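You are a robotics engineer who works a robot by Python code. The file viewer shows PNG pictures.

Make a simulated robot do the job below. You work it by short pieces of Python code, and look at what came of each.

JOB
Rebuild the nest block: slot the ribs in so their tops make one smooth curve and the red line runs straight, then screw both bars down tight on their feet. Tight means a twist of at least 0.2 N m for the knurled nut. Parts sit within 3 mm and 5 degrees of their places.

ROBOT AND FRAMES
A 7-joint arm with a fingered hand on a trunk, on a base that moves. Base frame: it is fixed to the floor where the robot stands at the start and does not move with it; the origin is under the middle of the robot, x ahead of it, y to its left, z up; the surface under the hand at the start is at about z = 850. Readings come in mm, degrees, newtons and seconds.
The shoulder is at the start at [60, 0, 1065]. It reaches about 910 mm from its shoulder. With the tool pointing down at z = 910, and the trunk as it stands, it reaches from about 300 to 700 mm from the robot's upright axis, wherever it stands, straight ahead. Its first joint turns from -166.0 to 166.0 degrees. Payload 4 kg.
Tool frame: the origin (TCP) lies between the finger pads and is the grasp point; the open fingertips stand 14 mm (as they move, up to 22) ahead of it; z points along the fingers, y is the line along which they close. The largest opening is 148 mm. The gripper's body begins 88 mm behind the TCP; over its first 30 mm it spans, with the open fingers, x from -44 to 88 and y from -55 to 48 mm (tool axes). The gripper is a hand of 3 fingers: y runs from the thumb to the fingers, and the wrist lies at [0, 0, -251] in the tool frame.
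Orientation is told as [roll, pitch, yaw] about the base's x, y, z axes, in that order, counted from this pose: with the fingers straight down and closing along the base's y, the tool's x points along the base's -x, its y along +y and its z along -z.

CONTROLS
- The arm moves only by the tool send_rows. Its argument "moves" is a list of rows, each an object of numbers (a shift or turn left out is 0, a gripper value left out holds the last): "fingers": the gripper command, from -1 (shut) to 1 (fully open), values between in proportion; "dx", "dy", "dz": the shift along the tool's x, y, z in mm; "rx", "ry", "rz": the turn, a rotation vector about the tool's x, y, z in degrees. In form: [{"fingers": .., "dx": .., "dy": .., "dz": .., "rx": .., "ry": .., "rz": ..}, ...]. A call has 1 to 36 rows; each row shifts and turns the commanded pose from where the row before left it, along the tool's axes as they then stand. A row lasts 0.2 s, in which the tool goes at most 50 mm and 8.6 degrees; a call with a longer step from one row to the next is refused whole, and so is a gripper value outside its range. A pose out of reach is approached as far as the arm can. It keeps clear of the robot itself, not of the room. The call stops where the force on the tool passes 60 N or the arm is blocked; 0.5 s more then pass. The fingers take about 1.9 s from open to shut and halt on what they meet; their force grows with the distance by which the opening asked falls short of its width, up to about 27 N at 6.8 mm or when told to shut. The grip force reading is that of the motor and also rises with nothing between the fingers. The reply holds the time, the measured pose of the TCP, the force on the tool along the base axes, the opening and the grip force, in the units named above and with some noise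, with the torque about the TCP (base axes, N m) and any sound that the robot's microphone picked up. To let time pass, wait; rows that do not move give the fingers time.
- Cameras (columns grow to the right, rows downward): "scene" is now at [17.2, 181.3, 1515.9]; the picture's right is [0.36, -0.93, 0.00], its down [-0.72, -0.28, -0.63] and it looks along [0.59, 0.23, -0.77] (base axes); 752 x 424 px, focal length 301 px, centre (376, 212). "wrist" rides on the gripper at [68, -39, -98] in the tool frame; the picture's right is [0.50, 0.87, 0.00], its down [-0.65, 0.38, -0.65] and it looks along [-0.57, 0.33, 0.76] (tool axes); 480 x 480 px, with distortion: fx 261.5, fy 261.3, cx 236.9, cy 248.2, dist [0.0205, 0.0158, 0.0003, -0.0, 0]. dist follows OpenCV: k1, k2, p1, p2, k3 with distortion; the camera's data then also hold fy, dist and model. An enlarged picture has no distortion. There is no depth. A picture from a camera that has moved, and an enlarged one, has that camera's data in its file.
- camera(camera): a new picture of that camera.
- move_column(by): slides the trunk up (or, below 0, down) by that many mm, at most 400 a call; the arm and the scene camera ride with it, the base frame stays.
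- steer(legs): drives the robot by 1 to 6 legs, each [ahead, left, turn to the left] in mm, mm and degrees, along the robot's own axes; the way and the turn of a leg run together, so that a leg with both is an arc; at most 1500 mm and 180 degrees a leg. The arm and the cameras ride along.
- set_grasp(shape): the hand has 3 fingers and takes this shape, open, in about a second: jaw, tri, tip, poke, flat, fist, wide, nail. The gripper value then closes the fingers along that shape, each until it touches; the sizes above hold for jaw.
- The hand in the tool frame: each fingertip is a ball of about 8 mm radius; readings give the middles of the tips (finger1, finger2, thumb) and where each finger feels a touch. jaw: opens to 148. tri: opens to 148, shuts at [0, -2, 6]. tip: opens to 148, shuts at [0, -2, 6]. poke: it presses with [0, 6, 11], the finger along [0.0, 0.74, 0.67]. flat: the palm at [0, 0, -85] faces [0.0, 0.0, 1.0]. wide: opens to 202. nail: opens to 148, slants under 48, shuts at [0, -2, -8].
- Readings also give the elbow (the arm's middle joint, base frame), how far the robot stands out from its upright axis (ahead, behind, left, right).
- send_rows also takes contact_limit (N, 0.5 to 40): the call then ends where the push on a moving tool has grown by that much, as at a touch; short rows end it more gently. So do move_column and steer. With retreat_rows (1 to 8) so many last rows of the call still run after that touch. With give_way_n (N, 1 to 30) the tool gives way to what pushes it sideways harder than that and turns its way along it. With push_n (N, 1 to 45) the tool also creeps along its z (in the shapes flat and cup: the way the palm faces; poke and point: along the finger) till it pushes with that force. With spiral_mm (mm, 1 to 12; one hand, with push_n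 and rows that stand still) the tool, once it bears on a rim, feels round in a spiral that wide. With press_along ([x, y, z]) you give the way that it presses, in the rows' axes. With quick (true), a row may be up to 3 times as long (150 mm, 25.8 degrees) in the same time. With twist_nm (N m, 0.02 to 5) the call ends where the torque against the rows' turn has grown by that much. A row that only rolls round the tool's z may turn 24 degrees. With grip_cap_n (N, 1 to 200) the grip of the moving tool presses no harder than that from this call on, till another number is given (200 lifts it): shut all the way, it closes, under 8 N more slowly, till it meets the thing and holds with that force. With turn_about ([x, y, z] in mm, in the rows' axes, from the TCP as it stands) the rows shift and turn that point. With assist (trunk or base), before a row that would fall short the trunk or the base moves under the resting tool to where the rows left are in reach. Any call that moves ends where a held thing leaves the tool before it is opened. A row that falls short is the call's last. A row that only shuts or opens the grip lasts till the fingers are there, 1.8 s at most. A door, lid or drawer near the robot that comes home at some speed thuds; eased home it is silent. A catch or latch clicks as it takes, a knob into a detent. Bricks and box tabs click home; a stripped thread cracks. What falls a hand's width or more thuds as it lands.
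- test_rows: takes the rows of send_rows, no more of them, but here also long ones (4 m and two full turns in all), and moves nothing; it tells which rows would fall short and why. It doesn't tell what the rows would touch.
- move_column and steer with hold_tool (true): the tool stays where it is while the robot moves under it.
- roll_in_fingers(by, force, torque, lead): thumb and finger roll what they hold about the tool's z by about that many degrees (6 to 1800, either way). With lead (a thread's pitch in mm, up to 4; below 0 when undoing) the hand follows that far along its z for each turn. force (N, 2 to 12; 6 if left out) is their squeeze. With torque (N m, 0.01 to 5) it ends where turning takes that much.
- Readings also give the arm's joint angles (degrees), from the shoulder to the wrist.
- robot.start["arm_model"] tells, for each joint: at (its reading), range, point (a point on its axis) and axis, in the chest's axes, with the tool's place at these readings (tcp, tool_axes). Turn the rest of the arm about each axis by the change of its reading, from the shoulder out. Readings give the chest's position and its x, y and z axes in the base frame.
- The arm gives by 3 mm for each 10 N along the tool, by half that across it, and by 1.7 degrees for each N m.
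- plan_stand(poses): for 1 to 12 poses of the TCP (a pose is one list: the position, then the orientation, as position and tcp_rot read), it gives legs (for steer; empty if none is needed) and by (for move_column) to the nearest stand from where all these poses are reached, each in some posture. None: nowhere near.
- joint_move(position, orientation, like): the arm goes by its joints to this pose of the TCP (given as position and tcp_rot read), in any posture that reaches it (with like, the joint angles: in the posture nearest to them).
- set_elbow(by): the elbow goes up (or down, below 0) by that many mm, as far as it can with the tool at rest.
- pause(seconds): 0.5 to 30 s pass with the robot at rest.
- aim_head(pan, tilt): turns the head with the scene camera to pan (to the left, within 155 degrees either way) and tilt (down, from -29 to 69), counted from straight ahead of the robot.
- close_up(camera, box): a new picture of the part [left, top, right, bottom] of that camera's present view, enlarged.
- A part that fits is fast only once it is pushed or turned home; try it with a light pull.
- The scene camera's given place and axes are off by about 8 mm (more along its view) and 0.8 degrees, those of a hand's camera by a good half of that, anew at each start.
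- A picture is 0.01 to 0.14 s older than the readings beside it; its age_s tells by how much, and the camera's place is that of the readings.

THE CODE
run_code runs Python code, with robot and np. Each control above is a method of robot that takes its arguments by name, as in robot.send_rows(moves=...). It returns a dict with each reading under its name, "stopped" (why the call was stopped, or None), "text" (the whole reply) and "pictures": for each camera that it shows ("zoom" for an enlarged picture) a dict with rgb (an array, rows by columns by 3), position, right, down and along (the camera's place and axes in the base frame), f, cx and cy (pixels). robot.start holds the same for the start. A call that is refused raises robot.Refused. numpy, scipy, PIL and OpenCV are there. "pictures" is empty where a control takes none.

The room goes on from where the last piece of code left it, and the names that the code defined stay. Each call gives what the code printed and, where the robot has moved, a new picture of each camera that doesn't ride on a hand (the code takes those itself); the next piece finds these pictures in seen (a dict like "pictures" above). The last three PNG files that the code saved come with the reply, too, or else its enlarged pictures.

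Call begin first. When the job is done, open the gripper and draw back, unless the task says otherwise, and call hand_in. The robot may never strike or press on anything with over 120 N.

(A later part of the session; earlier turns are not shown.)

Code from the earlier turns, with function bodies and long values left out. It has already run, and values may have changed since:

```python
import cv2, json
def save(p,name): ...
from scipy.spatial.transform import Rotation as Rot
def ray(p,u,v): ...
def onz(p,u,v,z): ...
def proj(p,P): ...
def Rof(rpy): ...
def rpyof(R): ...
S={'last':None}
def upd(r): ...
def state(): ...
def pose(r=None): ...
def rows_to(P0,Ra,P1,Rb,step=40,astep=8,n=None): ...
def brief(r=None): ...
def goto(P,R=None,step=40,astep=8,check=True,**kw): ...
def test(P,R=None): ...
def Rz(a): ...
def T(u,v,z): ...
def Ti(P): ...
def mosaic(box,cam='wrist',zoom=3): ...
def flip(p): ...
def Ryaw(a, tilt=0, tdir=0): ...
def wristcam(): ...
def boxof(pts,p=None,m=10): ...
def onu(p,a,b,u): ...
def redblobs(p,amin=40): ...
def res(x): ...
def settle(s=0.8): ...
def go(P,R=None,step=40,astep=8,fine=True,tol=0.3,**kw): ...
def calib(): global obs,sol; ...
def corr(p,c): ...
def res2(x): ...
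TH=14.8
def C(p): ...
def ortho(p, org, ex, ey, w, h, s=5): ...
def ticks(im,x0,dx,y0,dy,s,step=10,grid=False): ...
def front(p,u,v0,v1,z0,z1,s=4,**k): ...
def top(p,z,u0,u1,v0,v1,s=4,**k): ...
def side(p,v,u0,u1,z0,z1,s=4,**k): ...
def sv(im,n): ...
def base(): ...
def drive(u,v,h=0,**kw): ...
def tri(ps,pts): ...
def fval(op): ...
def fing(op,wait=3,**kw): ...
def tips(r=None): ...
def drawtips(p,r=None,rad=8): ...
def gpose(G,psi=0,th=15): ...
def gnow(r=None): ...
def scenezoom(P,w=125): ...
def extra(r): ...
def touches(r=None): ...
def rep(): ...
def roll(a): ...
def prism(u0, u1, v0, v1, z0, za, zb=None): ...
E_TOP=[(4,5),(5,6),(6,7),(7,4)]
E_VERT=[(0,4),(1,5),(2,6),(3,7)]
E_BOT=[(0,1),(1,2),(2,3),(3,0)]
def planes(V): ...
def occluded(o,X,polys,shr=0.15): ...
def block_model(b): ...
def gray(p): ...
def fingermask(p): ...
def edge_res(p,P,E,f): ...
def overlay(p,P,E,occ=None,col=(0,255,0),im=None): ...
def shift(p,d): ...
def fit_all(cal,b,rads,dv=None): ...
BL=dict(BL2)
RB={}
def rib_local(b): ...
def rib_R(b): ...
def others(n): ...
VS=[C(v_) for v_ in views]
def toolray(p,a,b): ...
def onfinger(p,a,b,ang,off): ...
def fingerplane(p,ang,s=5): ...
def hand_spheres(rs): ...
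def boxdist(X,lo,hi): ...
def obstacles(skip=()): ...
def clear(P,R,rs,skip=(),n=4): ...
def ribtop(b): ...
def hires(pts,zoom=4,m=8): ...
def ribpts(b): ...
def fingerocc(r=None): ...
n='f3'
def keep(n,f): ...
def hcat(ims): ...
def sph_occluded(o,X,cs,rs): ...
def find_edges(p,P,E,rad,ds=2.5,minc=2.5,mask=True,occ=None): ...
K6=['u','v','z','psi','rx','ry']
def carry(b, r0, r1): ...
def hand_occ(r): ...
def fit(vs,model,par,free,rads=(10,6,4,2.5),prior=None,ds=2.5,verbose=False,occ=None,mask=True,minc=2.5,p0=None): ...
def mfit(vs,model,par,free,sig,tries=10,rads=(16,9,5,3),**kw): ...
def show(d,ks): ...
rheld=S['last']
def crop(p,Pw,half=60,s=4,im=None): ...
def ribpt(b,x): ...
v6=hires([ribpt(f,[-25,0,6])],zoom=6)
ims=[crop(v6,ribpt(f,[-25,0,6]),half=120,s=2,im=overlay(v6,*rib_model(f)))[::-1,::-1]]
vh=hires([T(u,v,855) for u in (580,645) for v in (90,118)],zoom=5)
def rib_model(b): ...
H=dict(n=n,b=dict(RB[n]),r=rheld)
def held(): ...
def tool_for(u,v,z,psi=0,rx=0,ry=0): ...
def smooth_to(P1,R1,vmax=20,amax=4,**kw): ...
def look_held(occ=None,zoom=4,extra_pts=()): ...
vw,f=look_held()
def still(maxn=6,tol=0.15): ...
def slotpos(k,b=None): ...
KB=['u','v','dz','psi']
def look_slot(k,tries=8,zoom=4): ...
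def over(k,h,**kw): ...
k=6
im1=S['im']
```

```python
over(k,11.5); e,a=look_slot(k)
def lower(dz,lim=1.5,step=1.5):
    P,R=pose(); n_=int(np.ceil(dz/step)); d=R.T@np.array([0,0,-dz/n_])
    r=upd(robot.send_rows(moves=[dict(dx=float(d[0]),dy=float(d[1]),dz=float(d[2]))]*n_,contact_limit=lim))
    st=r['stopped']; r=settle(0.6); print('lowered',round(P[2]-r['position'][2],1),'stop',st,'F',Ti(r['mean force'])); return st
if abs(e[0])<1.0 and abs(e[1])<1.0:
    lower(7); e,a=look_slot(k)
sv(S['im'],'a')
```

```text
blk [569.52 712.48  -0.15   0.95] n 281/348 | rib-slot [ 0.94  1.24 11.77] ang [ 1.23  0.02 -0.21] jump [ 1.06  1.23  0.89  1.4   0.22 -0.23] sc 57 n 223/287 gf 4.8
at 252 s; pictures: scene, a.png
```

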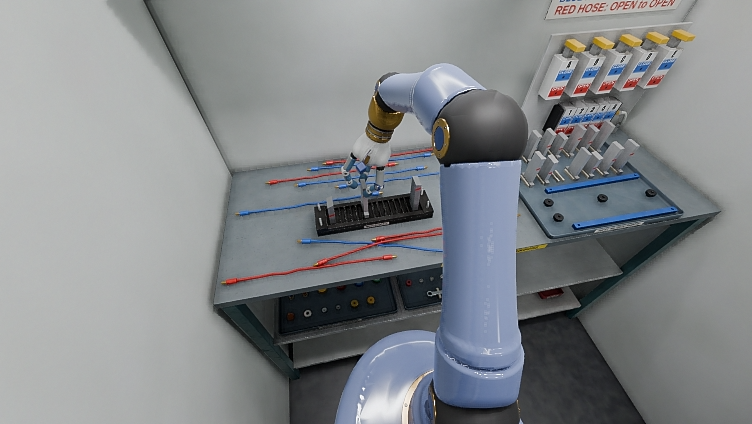

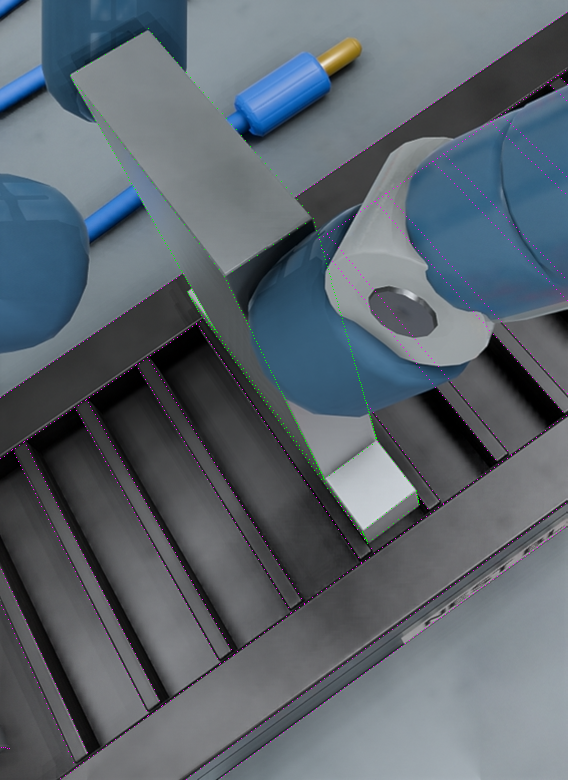

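```python
for i in range(6):
    r=settle(0.5); print(r['t'],r['opening'],r['gripper_force'],r['fingertips'],r['position'],r['tcp_rot'])
r=upd(robot.send_rows(moves=[{'fingers':fval(29)},{},{}],grip_cap_n=7))
for i in range(10):
    r=settle(0.5); print(r['t'],r['opening'],r['gripper_force'],r['fingertips'],r['position'],r['tcp_rot'])
look_slot(k); look_slot(k); sv(S['im'],'a')
```

```text
253.0 34.9 7.9 [[14.6, 9.4, 3.6], [-24.0, 13.4, 5.7], [-0.6, -26.9, 6.5]] [360.1, 867.7, 984.3] [9.0, 15.7, -42.2]
253.5 34.7 4.6 [[12.7, 7.8, 2.0], [-23.3, 13.1, 6.4], [-0.6, -26.9, 6.5]] [360.1, 867.7, 984.3] [9.0, 15.7, -42.2]
254.0 34.7 7.4 [[13.1, 7.4, 2.6], [-23.3, 13.1, 6.4], [0.3, -25.8, 6.1]] [360.1, 867.7, 984.3] [9.0, 15.7, -42.2]
254.5 34.4 6.6 [[12.0, 7.0, 1.5], [-23.3, 13.1, 6.4], [0.3, -25.8, 6.1]] [360.1, 867.7, 984.3] [9.0, 15.7, -42.2]
255.0 35.2 9.0 [[12.6, 7.8, 1.6], [-23.3, 13.1, 6.4], [0.3, -25.8, 6.1]] [360.1, 867.7, 984.3] [9.0, 15.7, -42.2]
255.6 33.8 6.6 [[11.7, 7.8, 1.6], [-23.3, 13.1, 6.4], [0.3, -25.8, 6.1]] [360.1, 867.7, 984.3] [9.0, 15.7, -42.2]
256.9 34.6 6.6 [[13.7, 6.3, 2.0], [-23.3, 13.1, 6.4], [-0.2, -26.8, 5.9]] [360.1, 867.7, 984.3] [9.0, 15.7, -42.2]
257.4 34.6 7.0 [[13.7, 6.3, 2.0], [-23.3, 13.1, 6.4], [-0.2, -26.8, 5.9]] [360.1, 867.7, 984.3] [9.0, 15.7, -42.2]
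257.9 34.6 6.8 [[13.7, 6.3, 2.0], [-23.3, 13.1, 6.4], [-0.2, -26.8, 5.9]] [360.1, 867.7, 984.3] [9.0, 15.7, -42.2]
258.4 34.6 7.7 [[13.7, 6.3, 2.0], [-23.3, 13.1, 6.4], [-0.2, -26.8, 5.9]] [360.1, 867.7, 984.3] [9.0, 15.7, -42.2]
258.9 34.6 7.0 [[13.7, 6.3, 2.0], [-23.3, 13.1, 6.4], [-0.2, -26.8, 5.9]] [360.1, 867.7, 984.3] [9.0, 15.7, -42.2]
259.4 34.6 6.7 [[13.7, 6.3, 2.0], [-23.3, 13.1, 6.4], [-0.2, -26.8, 5.9]] [360.1, 867.7, 984.3] [9.0, 15.7, -42.2]
259.9 34.6 7.3 [[13.7, 6.3, 2.0], [-23.3, 13.1, 6.4], [-0.2, -26.8, 5.9]] [360.1, 867.7, 984.3] [9.0, 15.7, -42.2]
260.4 34.6 6.9 [[13.7, 6.3, 2.0], [-23.3, 13.1, 6.4], [-0.2, -26.8, 5.9]] [360.1, 867.7, 984.3] [9.0, 15.7, -42.2]
260.9 34.6 7.3 [[13.7, 6.3, 2.0], [-23.3, 13.1, 6.4], [-0.2, -26.8, 5.9]] [360.1, 867.7, 984.3] [9.0, 15.7, -42.2]
261.4 34.6 6.5 [[13.7, 6.3, 2.0], [-23.3, 13.1, 6.4], [-0.2, -26.8, 5.9]] [360.1, 867.7, 984.3] [9.0, 15.7, -42.2]
blk [569.65 712.51  -0.2    1.01] n 280/359 | rib-slot [ 0.69  0.65 11.68] ang [ 0.58 -0.16 -0.15] jump [-0.14 -0.55 -0.15 -0.59 -0.18  0.06] sc 56 n 216/285 gf 7.2
blk [569.57 712.46  -0.23   1.  ] n 294/360 | rib-slot [ 0.74  0.67 11.7 ] ang [ 0.57 -0.17 -0.14] jump [-0.03 -0.02 -0.   -0.02 -0.01  0.01] sc 55 n 216/284 gf 7.3
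at 262 s; pictures: scene, a.png
```

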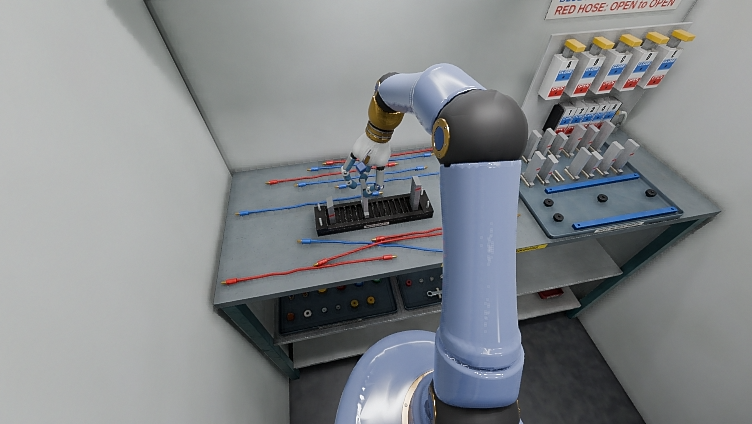

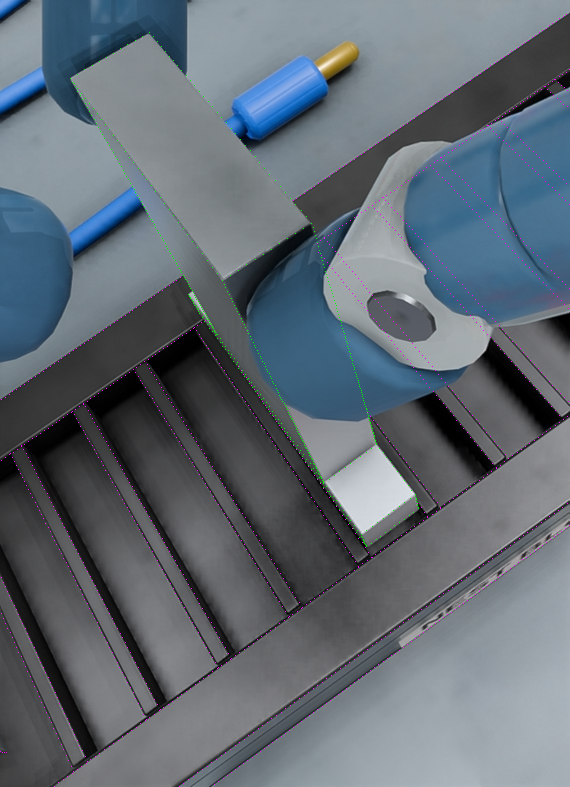

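```python
over(k,11.5); e,a=look_slot(k)
if max(abs(e[0]),abs(e[1]))>0.6: over(k,11.5); e,a=look_slot(k)
if abs(e[0])<0.9 and abs(e[1])<0.9:
    lower(8); e,a=look_slot(k)
sv(S['im'],'a')
```

```text
blk [570.63 712.76   0.38   0.9 ] n 301/371 | rib-slot [ 0.81  0.09 11.94] ang [ 0.12  0.2  -0.16] jump [-0.16 -0.92  1.16 -0.01 -0.31  0.11] sc 55 n 215/283 gf 6.8
blk [571.23 713.16   1.08   0.88] n 311/364 | rib-slot [-0.15 -0.18 10.18] ang [ 0.2  -0.04 -0.95] jump [ 2.18  0.93 -0.45  0.05  0.3  -0.9 ] sc 50 n 182/272 gf 7.1
lowered 7.7 stop None F [ 0.29 -0.08 -1.1 ]
blk [571.6  712.83  -0.66   0.89] n 289/370 | rib-slot [ 0.08 -0.28  3.58] ang [ 0.08 -0.05 -0.15] jump [-0.98 -0.12 -0.64 -0.1  -0.01  0.79] sc 56 n 210/288 gf 7.2
at 269 s; pictures: scene, a.png
```

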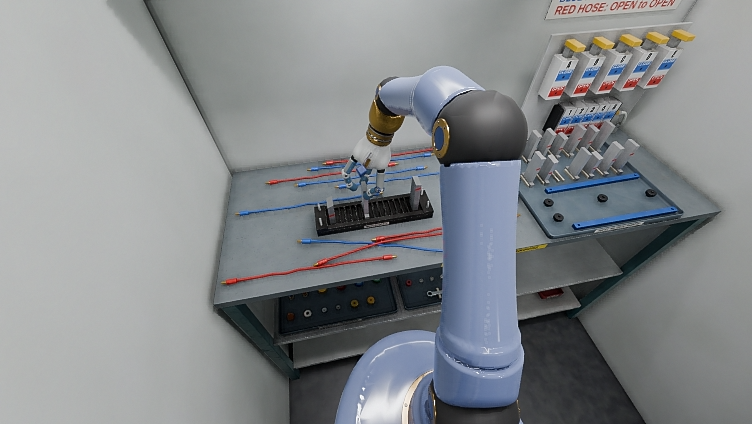

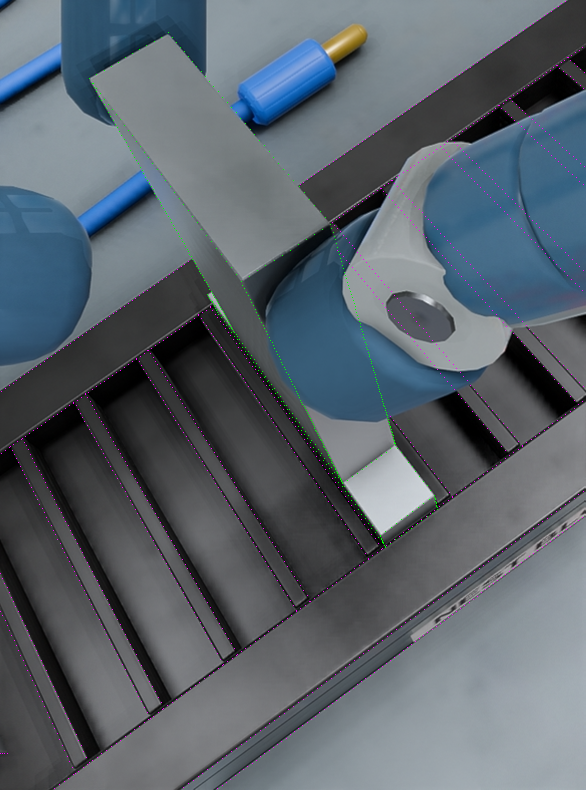

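```python
lower(4.5,lim=2,step=1); e,a=look_slot(k); im1=S['im']
def release(op=54):
    r=fing(op,4); r=still(); rep()
def seat(n,k):
    s_=slotpos(k); RB[n].update(u=s_[0],v=s_[1],z=s_[2],psi=BL['psi'],rx=0,ry=0)
def look_rib(n,free=K6,zoom=4,tries=8,upd_=True):
    still(); vw=hires(ribpts(RB[n]),zoom=zoom); oc=others(n)+block_model(BL)[0]
    sig=dict(u=1,v=1,z=.7,psi=.5,rx=.5,ry=.5)
    f=mfit([vw],rib_model,RB[n],free,[sig[k_] for k_ in free],occ=oc,prior={'z':0.4,'psi':1,'rx':0.5,'ry':0.5},ds=1.5,tries=tries)
    print(n,'at',np.array([f[k_] for k_ in K6]),'jump',np.array([f[k_]-RB[n][k_] for k_ in K6]),'sc %.0f n %d/%d'%(f['sc'],f['n'],f['N']))
    S['im']=overlay(vw,*rib_model(f),occ=oc)[::-1,::-1]
    if upd_: keep(n,f)
    return f
if e[2]<1.5:
    release(); seat(n,k)
    P,R=pose(); smooth_to(P+[0,0,35],R,vmax=10); look_rib(n)
    sv(hcat([im1,S['im']]),'a')
```

```text
lowered 2.7 stop stopped in row 5: the force on the tool changed by as much as was asked; the commanded pose now lies on the row's line, as far along as the tool got F [ 0.06 -0.1  -0.87]
blk [571.6  712.19   0.19   0.83] n 290/367 | rib-slot [ 0.01 -0.19  0.45] ang [ 0.12 -0.35 -0.08] jump [ 0.92 -0.81  0.32 -0.03 -0.3   0.08] sc 51 n 199/273 gf 6.7
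52.7 gf 0.1 F [-0.1  0.1  0.2] tips [[567.8, 781.4, 978.2], [599.4, 732.5, 961.2], [539.3, 731.7, 962.2]] touch [None, None, None]
f3 at [570.68 736.48 866.98   1.42   0.07   0.  ] jump [-0.58  0.29 -0.15  0.6   0.07  0.  ] sc 52 n 234/269
at 277 s; pictures: scene, a.png
```

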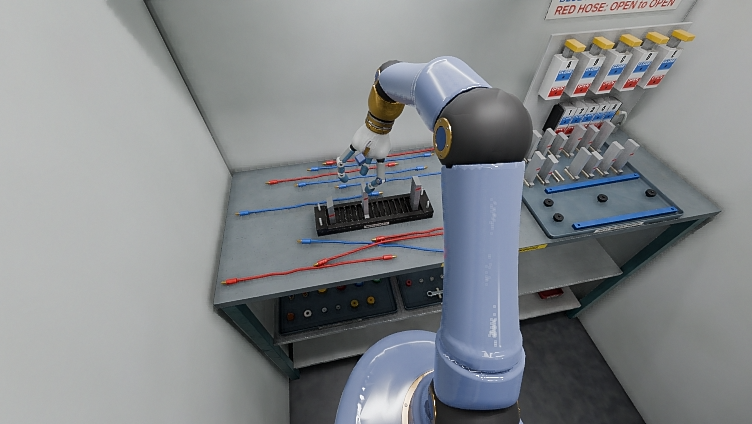

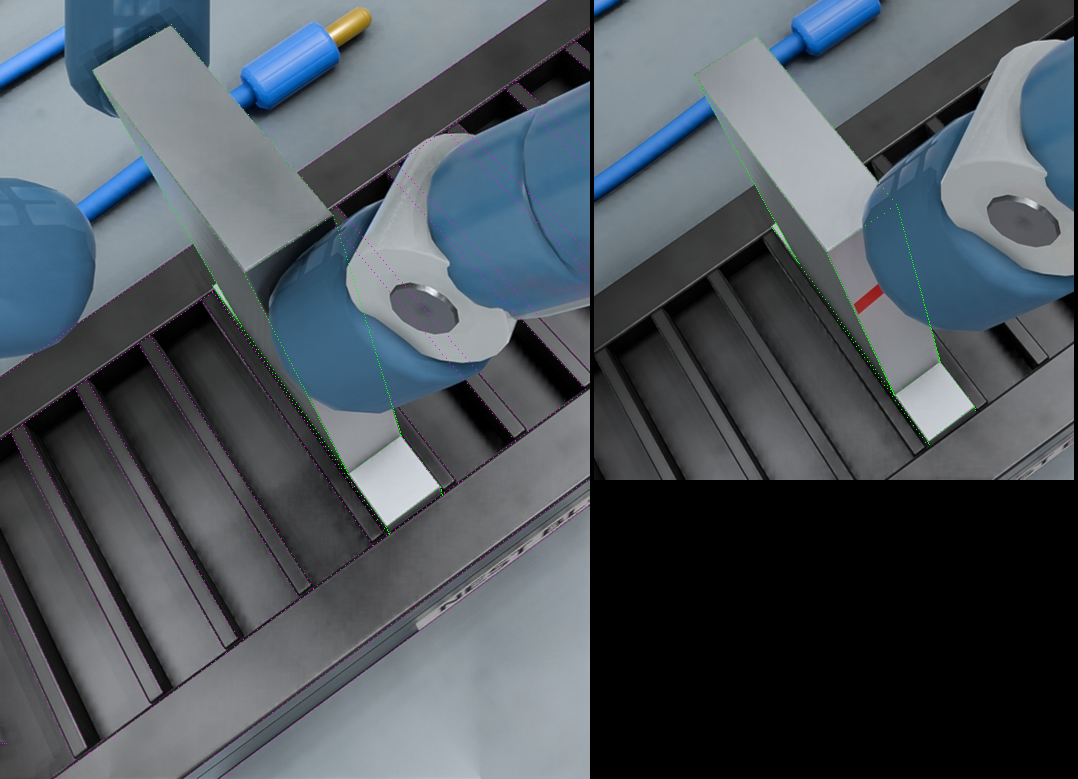

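```python
NN=np.array([0,-4.3,6.])
def bpose(G,phi=45,psi=0,side=0):
    R=Rz(psi)@Rot.from_rotvec(Rz(TH)@np.array([np.radians(side),0,0])).as_matrix()@Ryaw(180,phi,0); return T(*G)-R@NN,R
seq=['b2','f3','f7','b5','f1','b7','f6','b3','f4','b6','b1','f2','b4','f5']
for n in ['b2','b5','b7','b3','b6','b1','b4']:
    gone=seq[:seq.index(n)]+[n]+['f3']
    for phi in (40,50,60):
        G=ribtop(RB[n])-[3,0,17]
        print(n,phi,clear(*bpose(G,phi),[24]*3,skip=gone,n=3),clear(*bpose(G,phi),[17]*3,skip=gone,n=2))
```

```text
b2 40 [(2.1, 'b1', 21), (15.6, 'b3', 2), (19.2, 'f2', 10)] [(7.4, 'b1', 21), (17.4, 'b3', 1)]
b2 50 [(0.8, 'b1', 21), (14.3, 'f2', 10), (16.4, 'b3', 12)] [(6.1, 'b1', 21), (14.4, 'f2', 10)]
b2 60 [(-0.1, 'b1', 21), (10.0, 'f2', 10), (14.3, 'f1', 20)] [(5.3, 'b1', 21), (9.2, 'f2', 10)]
b5 40 [(0.8, 'valves', 2), (11.2, 'f6', 10), (11.6, 'b4', 22)] [(5.5, 'valves', 2), (14.5, 'f6', 10)]
b5 50 [(3.6, 'valves', 2), (9.2, 'f6', 10), (10.2, 'b4', 21)] [(7.5, 'valves', 2), (11.1, 'f6', 10)]
b5 60 [(6.8, 'valves', 2), (8.7, 'b4', 21), (8.9, 'f6', 10)] [(9.9, 'valves', 2), (10.2, 'f6', 40)]
b7 40 [(0.7, 'valves', 2), (1.6, 'b6', 21), (25.0, 'clamps', 50)] [(5.3, 'valves', 2), (6.9, 'b6', 21)]
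b7 50 [(0.4, 'b6', 21), (3.4, 'valves', 2), (31.6, 'f6', 20)] [(5.7, 'b6', 21), (7.3, 'valves', 2)]
b7 60 [(-0.5, 'b6', 21), (6.7, 'valves', 2), (18.8, 'f6', 20)] [(5.0, 'b6', 21), (9.7, 'valves', 2)]
b3 40 [(11.3, 'f4', 10), (17.5, 'b4', 12), (25.3, 'clamps', 50)] [(14.5, 'f4', 10), (19.4, 'b4', 12)]
b3 50 [(9.3, 'f4', 10), (16.7, 'b4', 12), (32.8, 'valves', 1)] [(11.1, 'f4', 10), (18.7, 'b4', 11)]
b3 60 [(9.0, 'f4', 10), (15.7, 'b4', 12), (29.8, 'f2', 20)] [(10.1, 'f4', 40), (17.7, 'b4', 11)]
b6 40 [(0.7, 'valves', 2), (25.0, 'clamps', 50), (45.7, 'b4', 20)] [(5.3, 'valves', 2), (25.0, 'clamps', 50)]
b6 50 [(3.4, 'valves', 2), (44.7, 'b4', 20), (44.8, 'clamps', 0)] [(7.3, 'valves', 2), (45.1, 'f5', 20)]
b6 60 [(6.7, 'valves', 2), (33.4, 'f5', 20), (43.9, 'b4', 20)] [(9.7, 'valves', 2), (33.8, 'f5', 20)]
b1 40 [(11.4, 'f2', 10), (43.6, 'clamps', 0), (46.0, 'table', 12)] [(14.8, 'f2', 10), (48.3, 'clamps', 0)]
b1 50 [(9.2, 'f2', 10), (43.2, 'table', 12), (49.8, 'clamps', 0)] [(11.2, 'f2', 10), (47.9, 'table', 12)]
b1 60 [(8.9, 'f2', 10), (39.8, 'table', 11), (54.0, 'panel', 2)] [(10.3, 'f2', 10), (45.0, 'table', 11)]
b4 40 [(0.9, 'valves', 2), (11.3, 'f5', 10), (25.2, 'clamps', 50)] [(5.5, 'valves', 2), (14.9, 'f5', 10)]
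b4 50 [(3.7, 'valves', 2), (9.2, 'f5', 10), (33.1, 'table', 12)] [(7.6, 'valves', 2), (11.2, 'f5', 10)]
b4 60 [(6.9, 'valves', 2), (9.0, 'f5', 10), (29.6, 'table', 11)] [(9.9, 'valves', 2), (10.4, 'f5', 10)]
at 277 s; pictures: none, as the robot has not moved
```

```python
for n in ['b2','b5','b7']:
    gone=seq[:seq.index(n)]+[n]+['f3']
    for side in (0,8,14):
        G=ribtop(RB[n])-[3.5,0,17.5]
        print(n,side,clear(*bpose(G,50,0,side),[23]*3,skip=gone,n=3),clear(*bpose(G,50,0,side),[17]*3,skip=gone,n=2))
smooth_to(*gpose([480,720,1030],0,15),vmax=40)
r=drive(0,120); print(base())
n='b2'; G=ribtop(RB[n])-[3.5,0,17.5]
Pv=T(520,156,1060)
print(test(Pv,Ryaw(-180+0.01)))
print(S['last']['joint angles'])
```

```text
b2 0 [(1.4, 'b1', 21), (14.0, 'f2', 10), (16.5, 'b3', 2)] [(5.9, 'b1', 21), (14.0, 'f2', 10)]
b2 8 [(5.6, 'b1', 21), (11.5, 'b3', 1), (14.0, 'f2', 10)] [(10.1, 'b1', 21), (13.0, 'b3', 1)]
b2 14 [(7.4, 'b3', 1), (8.6, 'b1', 21), (14.1, 'f2', 10)] [(9.2, 'b3', 1), (13.0, 'b1', 21)]
b5 0 [(4.6, 'valves', 2), (9.2, 'f6', 10), (10.4, 'b4', 21)] [(8.0, 'valves', 2), (10.9, 'f6', 10)]
b5 8 [(4.6, 'valves', 2), (7.3, 'f6', 10), (14.7, 'b4', 22)] [(8.0, 'valves', 2), (8.3, 'f6', 10)]
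b5 14 [(4.6, 'valves', 2), (5.5, 'f6', 10), (13.7, 'b6', 2)] [(6.1, 'f6', 10), (8.0, 'valves', 2)]
b7 0 [(0.9, 'b6', 21), (4.5, 'valves', 2), (30.9, 'f6', 20)] [(5.5, 'b6', 21), (7.8, 'valves', 2)]
b7 8 [(4.5, 'valves', 2), (5.1, 'b6', 21), (36.0, 'f6', 20)] [(7.8, 'valves', 2), (9.7, 'b6', 21)]
b7 14 [(4.5, 'valves', 2), (8.2, 'b6', 21), (39.7, 'f6', 20)] [(7.8, 'valves', 2), (12.6, 'b6', 21)]
(array([  4.4, 115.3]), -0.6000000000000014)
every row is in reach
fingertips at the last pose, as now bent (base frame): [[495.0, 275.0, 1054.0], [437.0, 258.0, 1054.0], [452.0, 317.0, 1054.0]]
[11.2, 13.7, 12.1, 101.4, 13.3, 66.0, -35.3]
at 282 s; pictures: scene
```

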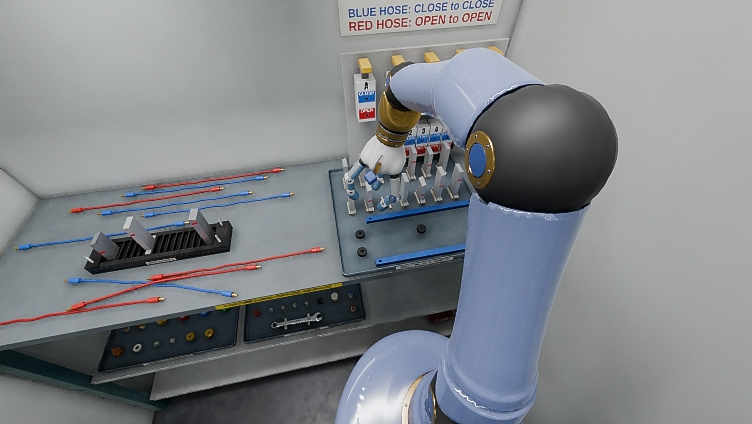

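```python
fing(30,1,grip_cap_n=200)
smooth_to(Pv,Ryaw(-179.9),vmax=40,amax=8)
Pb,Rb=bpose(G+[-30,0,75],50,0,9); print(test(Pb,Rb).split('\n')[0], clear(Pb,Rb,[23]*3))
smooth_to(Pb,Rb,vmax=30,amax=7); print(S['last']['joint angles'])
Pb,Rb=bpose(G+[-4,0,50],50,0,9); print(clear(Pb,Rb,[23]*3)); smooth_to(Pb,Rb); brief()
f=look_rib(n,free=['u','v','z','psi']); sv(S['im'][::-1,::-1],'a'); save(wristcam(),'b.png')
```

```text
every row is in reach [(37.3, 'b2', 12), (41.4, 'clamps', 2), (46.5, 'b3', 12), (49.2, 'f2', 11)]
[13.8, 22.5, 18.6, 110.8, 18.9, -2.6, 74.5]
[(4.4, 'b2', 12), (23.2, 'b3', 12), (25.1, 'clamps', 1), (33.5, 'f2', 10)]
t 294.6 pos [643.5, 326.1, 990.9] rot [-14.0, 48.9, -175.8] F [0.03, 0.32, -0.3] open 29.8 gf 0.1 stop None
b2 at [716.34 155.97 852.8  180.21   0.     0.  ] jump [ 0.07  0.19 -0.7   0.21  0.    0.  ] sc 32 n 120/213
at 295 s; pictures: scene, a.png, b.png
```

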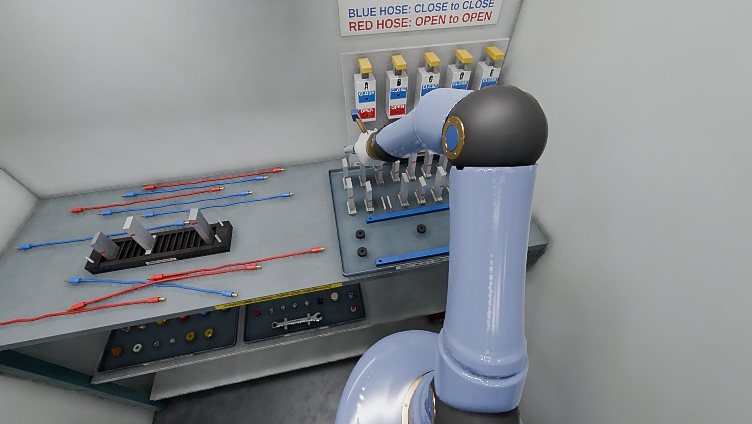

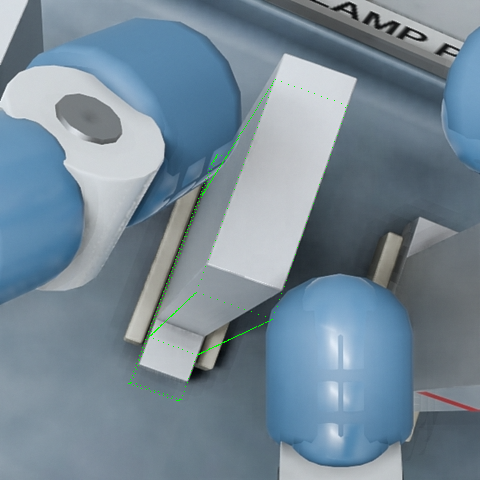

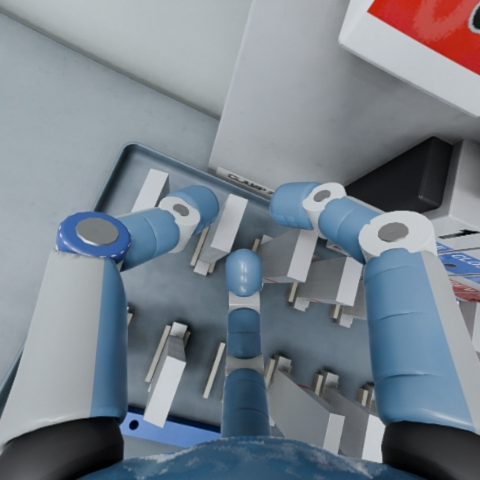

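```python
RB['b2'].update(u=716.27,v=155.78,z=853.5,psi=180.)
def group_model(ns):
    def mdl(g):
        P=[];E=[]
        for n_ in ns:
            b=RB[n_]; p,e=rib_model({**b,'u':b['u']+g['du'],'v':b['v']+g['dv'],'z':b['z']+g['dz']}); E+=[(a+len(P),i,j) for a,i,j in e]; P+=p
        return P,E
    return mdl
vw=hires(ribpts(RB['b1'])+ribpts(RB['b3'])+ribpts(RB['f2']),zoom=3)
mdl=group_model(['b1','b2','b3','b4','f2','f1'])
g=mfit([vw],mdl,dict(du=2,dv=0,dz=0),['du','dv','dz'],[3,1.5,3],tries=30); show(g,['du','dv','dz'])
sv(overlay(vw,*mdl(g)),'a')
print(S['last']['chest position'],S['last']['chest axes'],S['last']['position'],vw['position'])
```

```text
{'du': 4.1, 'dv': 0.29, 'dz': 1.21, 'med': 0.67, 'n': 434.0, 'N': 630.0, 'sc': 144.68}
[-24.9, 114.7, 1064.1] [[0.9692, 0.2461, -0.0001], [-0.2461, 0.9692, -0.0001], [0.0001, 0.0001, 1.0]] [643.5, 326.1, 990.9] [ 607.53  340.07 1108.9 ]
at 295 s; pictures: a.png
```

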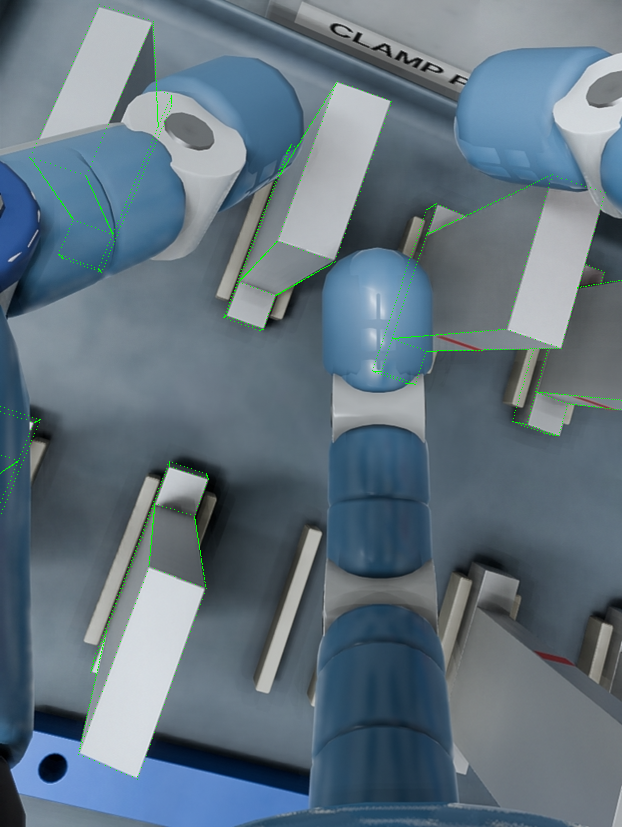

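```python
vtilt=vw
smooth_to(*bpose(G+[-30,0,75],50,0,9)); smooth_to(Pv,Ryaw(-179.9),vmax=30,amax=7)
smooth_to(T(490,110,1000),Ryaw(-60),vmax=40,amax=8)
smooth_to(T(490,110,885),Ryaw(-60),vmax=20); still(); brief()
vv=hires([T(u,v,853) for u in (580,645) for v in (90,170)]+ribpts(RB['f2']),zoom=3)
g=mfit([vv],group_model(['f2','f4','f1']),dict(du=0,dv=0,dz=0),['du','dv','dz'],[2,1.5,2],tries=20); show(g,['du','dv','dz'])
sv(overlay(vv,*group_model(['f2','f4','f1'])(g))[::-1,::-1],'a')
lower(30,lim=2,step=1.0)
for i in range(3):
    r=settle(0.5); rep()
print(S['last']['position'])
lower(1.5,lim=4,step=0.5); rep(); print(S['last']['position'])
P,R=pose(); smooth_to(P+[0,0,40],R)
```

```text
t 309.0 pos [444.9, 232.2, 886.5] rot [0.3, 0.1, -45.4] F [-0.19, 0.06, -0.16] open 29.8 gf 0.0 stop None
{'du': 11.22, 'dv': -3.84, 'dz': -10.68, 'med': 0.31, 'n': 61.0, 'N': 74.0, 'sc': 21.45}
lowered 17.1 stop stopped in row 19: the force on the tool changed by as much as was asked; the commanded pose now lies on the row's line, as far along as the tool got F [-0.05 -0.02  0.75]
30.3 gf 0.0 F [-0.3 -0.1  1.1] tips [[490.0, 133.8, 863.4], [510.5, 99.8, 863.2], [469.9, 99.6, 863.1]] touch [None, None, [469.6, 96.1, 854.9]]
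30.2 gf 0.1 F [-0.   0.4  0.7] tips [[489.8, 133.7, 863.3], [510.4, 99.7, 863.1], [469.8, 99.6, 863.0]] touch [None, None, [468.6, 96.6, 854.0]]
30.0 gf 0.0 F [-0.4 -0.4  0.4] tips [[490.6, 134.0, 864.0], [510.4, 99.7, 863.1], [471.1, 99.9, 862.9]] touch [None, None, None]
[445.2, 232.3, 869.3]
lowered 0.2 stop None F [0.04 0.01 3.15]
30.9 gf 0.0 F [0.  0.  3.1] tips [[489.4, 133.6, 863.4], [510.5, 99.5, 862.9], [470.3, 100.0, 863.2]] touch [[489.8, 132.6, 854.1], [509.4, 98.2, 853.8], [468.2, 97.8, 854.5]]
[445.4, 232.1, 869.1]
at 319 s; pictures: scene, a.png
```

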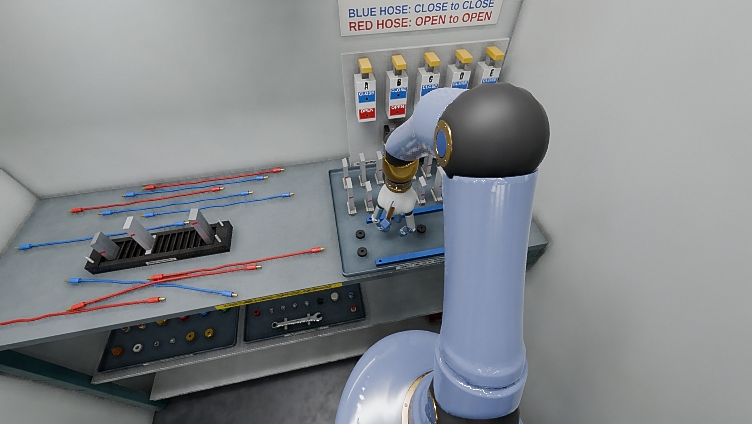

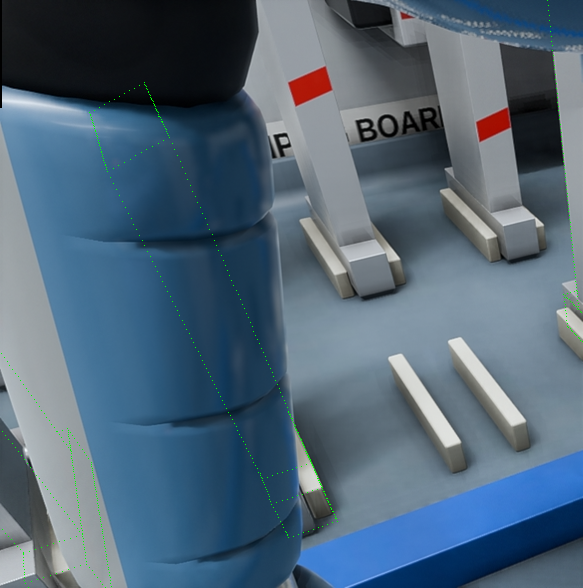

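```python
smooth_to(T(490,130,1040),Ryaw(-60),vmax=40); smooth_to(Pv,Ryaw(-179.9),vmax=40,amax=8)
smooth_to(*bpose(G+[-30,0,75],50,0,9),vmax=30,amax=7)
smooth_to(*bpose(G+[0,0,52],50,0,9)); still()
def locate(n,ns,init=(4,0,1),zoom=3):
    still(); vw=hires(sum([ribpts(RB[k_]) for k_ in ns],[]),zoom=zoom); mdl=group_model(ns)
    g=mfit([vw],mdl,dict(du=init[0],dv=init[1],dz=init[2]),['du','dv','dz'],[2,1.5,2],tries=16,occ=[V for k_ in RB if k_ not in ns for V in rib_model(RB[k_])[0]]); show(g,['du','dv','dz'])
    S['im']=overlay(vw,*mdl(g)); return np.array([g['du'],g['dv'],g['dz']])
off=locate('b2',['b1','b2','b3','f2']); im1=S['im']
G=ribtop(RB['b2'])-[3.5,0,17.5]
smooth_to(*bpose(G+off+[0,0,42],50,0,9)); off=locate('b2',['b1','b2','b3','f2'],off)
goto(*bpose(G+off+[0,0,20],50,0,9),step=3,contact_limit=1.5); off=locate('b2',['b1','b2','b3','f2'],off); rep()
sv(hcat([im1,S['im']]),'a')
```

```text
{'du': 2.81, 'dv': 0.13, 'dz': 1.49, 'med': 0.72, 'n': 373.0, 'N': 560.0, 'sc': 122.31}
{'du': 2.5, 'dv': 0.45, 'dz': 1.78, 'med': 0.74, 'n': 352.0, 'N': 542.0, 'sc': 121.19}
{'du': 2.84, 'dv': -0.22, 'dz': 1.44, 'med': 0.66, 'n': 355.0, 'N': 580.0, 'sc': 124.0}
31.7 gf 0.0 F [-0.1 -0.   0.4] tips [[727.9, 139.1, 972.9], [702.5, 142.7, 942.0], [715.2, 174.4, 963.2]] touch [None, None, None]
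at 337 s; pictures: scene, a.png
```

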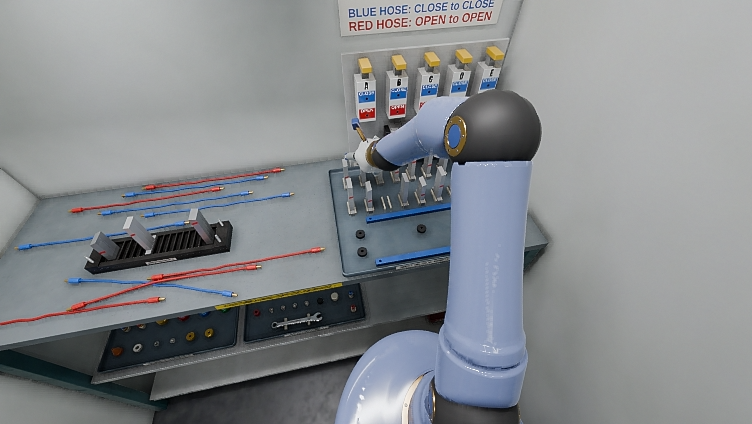

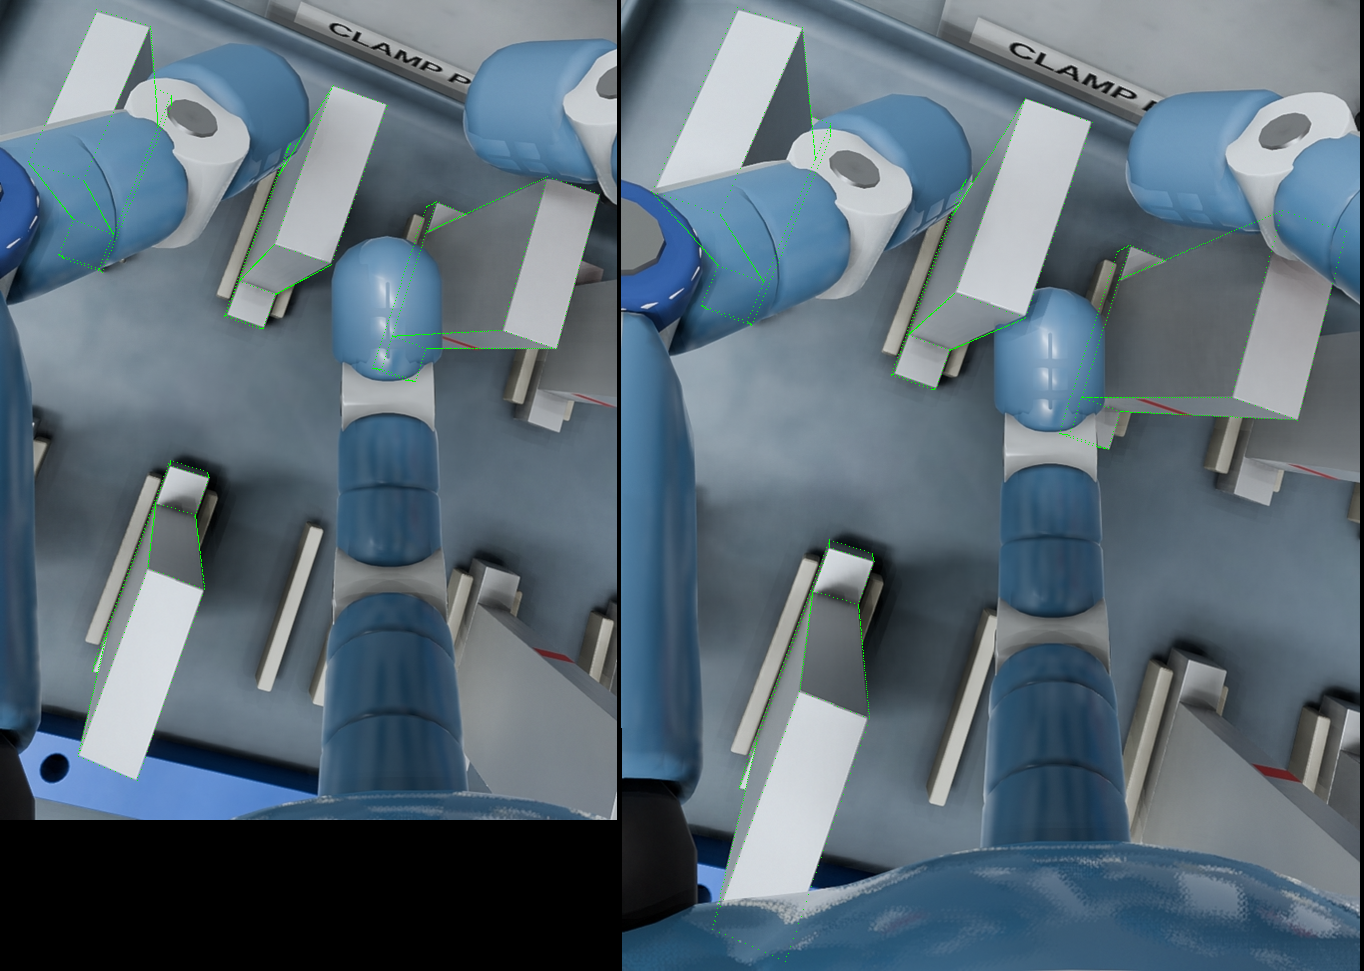

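```python
def bpose(G,phi=50,psi=0,side=0):
    R=Rz(psi)@Ryaw(180,phi,0)@Rot.from_euler('x',side,degrees=True).as_matrix(); return T(*G)-R@NN,R
for n_ in ['b2','b5','b7']:
    gone=seq[:seq.index(n_)]+[n_]+['f3']
    for side in (-8,8,12):
        G_=ribtop(RB[n_])-[3.5,0,17.5]
        print(n_,side,clear(*bpose(G_,50,0,side),[23]*3,skip=gone,n=3),clear(*bpose(G_,50,0,side),[17]*3,skip=gone,n=2))
P_,R_=bpose(G,50,0,10)
for r_ in (23.5,17): print(Ti(P_+np.array([[.866*r_,.5*r_,6],[-.866*r_,.5*r_,6],[0,-r_,6]])@R_.T)-ribtop(RB['b2']))
```

```text
b2 -8 [(-3.4, 'b1', 21), (6.8, 'f2', 10), (17.9, 'b3', 2)] [(0.7, 'b1', 21), (7.4, 'f2', 10)]
b2 8 [(5.8, 'b1', 21), (14.6, 'b3', 1), (22.3, 'f2', 10)] [(10.6, 'b1', 21), (15.5, 'b3', 1)]
b2 12 [(7.6, 'b1', 21), (13.4, 'b3', 1), (26.5, 'f2', 10)] [(12.7, 'b1', 21), (14.4, 'b3', 1)]
b5 -8 [(6.5, 'valves', 2), (7.1, 'b4', 21), (13.2, 'f5', 10)] [(9.5, 'valves', 2), (11.3, 'b4', 21)]
b5 8 [(1.0, 'f6', 10), (2.8, 'valves', 2), (14.1, 'b4', 21)] [(2.2, 'f6', 10), (6.5, 'valves', 2)]
b5 12 [(-3.2, 'f6', 10), (1.9, 'valves', 2), (13.9, 'b6', 11)] [(-2.0, 'f6', 10), (5.7, 'valves', 2)]
b7 -8 [(-3.8, 'b6', 21), (6.3, 'valves', 2), (29.2, 'f6', 40)] [(0.2, 'b6', 21), (9.4, 'valves', 2)]
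b7 8 [(2.6, 'valves', 2), (5.4, 'b6', 21), (32.7, 'f6', 20)] [(6.3, 'valves', 2), (10.3, 'b6', 21)]
b7 12 [(1.7, 'valves', 2), (7.3, 'b6', 21), (33.6, 'f6', 20)] [(5.6, 'valves', 2), (12.4, 'b6', 21)]
[[ 11.72 -15.81  -3.7 ]
 [-14.45 -15.81 -34.88]
 [ -6.05  18.91 -15.36]]
[[  7.67 -12.61  -7.65]
 [-11.26 -12.61 -30.21]
 [ -5.19  12.51 -16.08]]
at 337 s; pictures: none, as the robot has not moved
```

```python
SD=8
smooth_to(*bpose(G+off+[0,-0.5,22],50,0,SD),amax=2)
off=locate('b2',['b1','b2','b3','f2'],off); rep()
r=goto(*bpose(G+off+[0,-0.5,0],50,0,SD),step=2,contact_limit=1.5); off=locate('b2',['b1','b2','b3','f2'],off); rep(); im1=S['im']
print('rib top',ribtop(RB['b2'])+off)
sv(im1,'a')
```

```text
{'du': 2.75, 'dv': 0.61, 'dz': 2.29, 'med': 0.67, 'n': 311.0, 'N': 480.0, 'sc': 107.76}
31.7 gf 0.1 F [ 0.2 -0.3  0.2] tips [[731.6, 140.2, 974.3], [706.0, 139.1, 943.5], [715.3, 173.3, 962.4]] touch [None, None, None]
{'du': 3.55, 'dv': 0.17, 'dz': 1.13, 'med': 0.65, 'n': 337.0, 'N': 517.0, 'sc': 116.43}
31.7 gf 0.1 F [-0.2 -0.3 -0.2] tips [[728.9, 140.0, 953.5], [703.5, 138.9, 922.4], [712.7, 173.0, 941.4]] touch [None, None, None]
rib top [719.82 155.95 956.1 ]
at 343 s; pictures: scene, a.png
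```

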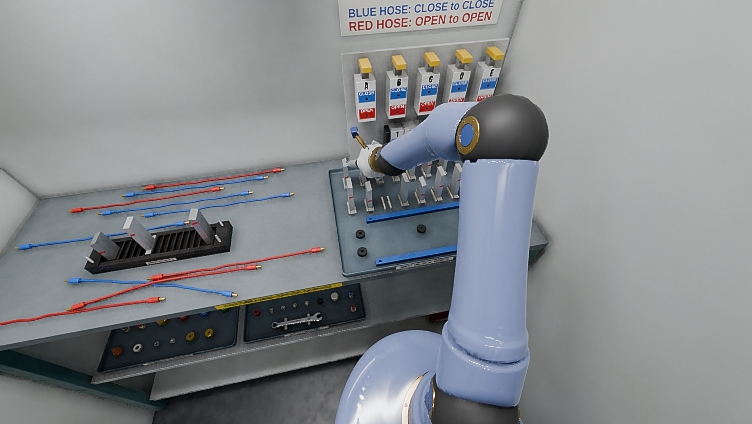

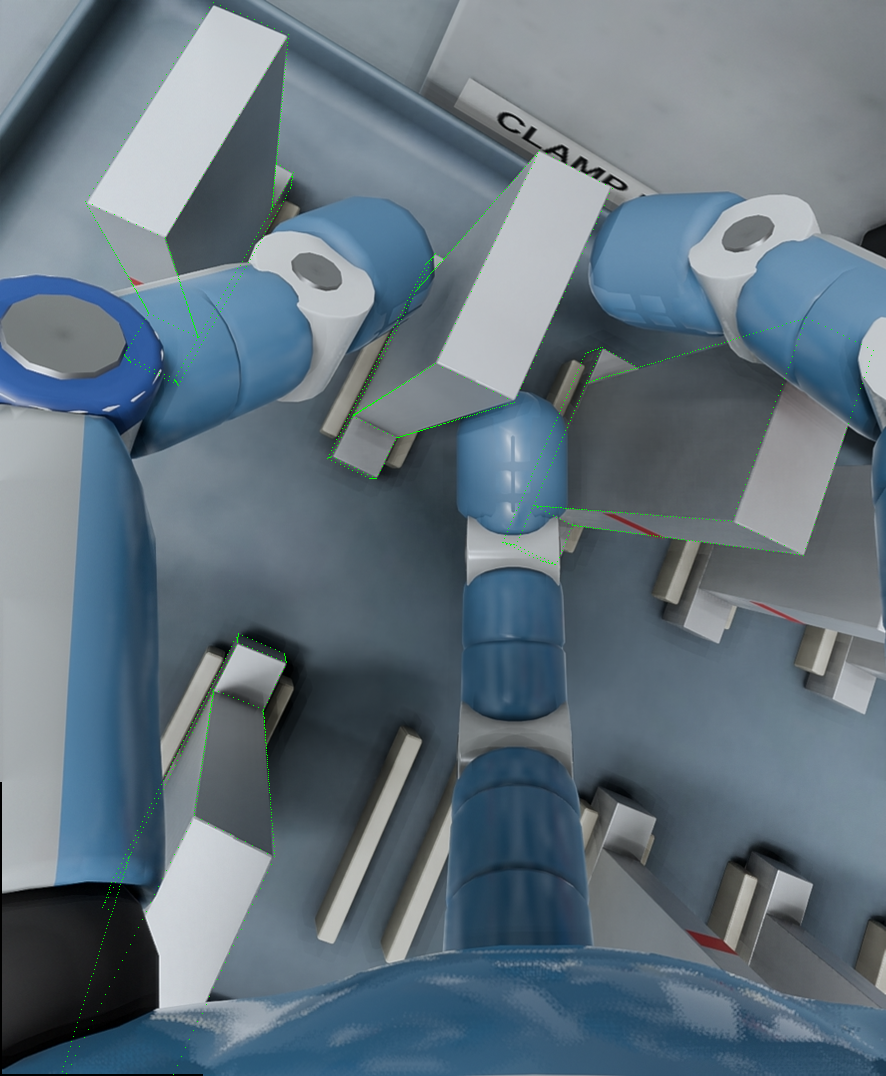

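```python
n='b2'
r=fing(24,3,grip_cap_n=10); rep()
r=fing(8,5,grip_cap_n=10); r=settle(1); rep()
b=RB[n]; H=dict(n=n,b={**b,'u':b['u']+off[0],'v':b['v']+off[1],'z':b['z']+off[2]},r=S['last'])
def offocc(off,skip): return [V+T(*off) for k_ in RB if k_!=skip for V in rib_model(RB[k_])[0]]
vw,f=look_held(occ=offocc(off,n)); im1=overlay(vw,*rib_model(f))
P,R=pose(); goto(P+[0,0,14],R,step=2.5); still(); rep()
vw,f=look_held(occ=offocc(off,n)); sv(hcat([im1,overlay(vw,*rib_model(f))]),'a')
```

```text
24.1 gf 0.1 F [ 0.1 -0.2 -0.1] tips [[726.3, 140.2, 950.5], [705.0, 141.3, 924.9], [712.1, 170.7, 940.8]] touch [None, None, None]
15.5 gf 9.6 F [-0.3  0.1  0.5] tips [[718.2, 143.8, 944.5], [709.5, 144.3, 934.9], [713.7, 167.2, 939.8]] touch [[718.1, 148.4, 942.8], [712.0, 148.2, 935.6], [714.0, 161.0, 940.8]]
pred [719.82 155.95 854.63 180.    -0.    -0.  ] fit [720.38 156.43 854.7  181.27   0.62  -0.11] sc 51 n 222/253
15.4 gf 10.0 F [ 0.1  0.  -1.2] tips [[717.0, 144.5, 959.7], [708.2, 145.0, 950.1], [712.5, 167.8, 955.0]] touch [[717.2, 148.6, 957.3], [711.2, 149.3, 951.0], [712.4, 160.7, 955.1]]
pred [719.12 156.97 869.9  181.2    0.55  -0.11] fit [719.64 156.82 869.45 181.44   0.86   0.01] sc 52 n 230/250
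at 350 s; pictures: scene, a.png
```

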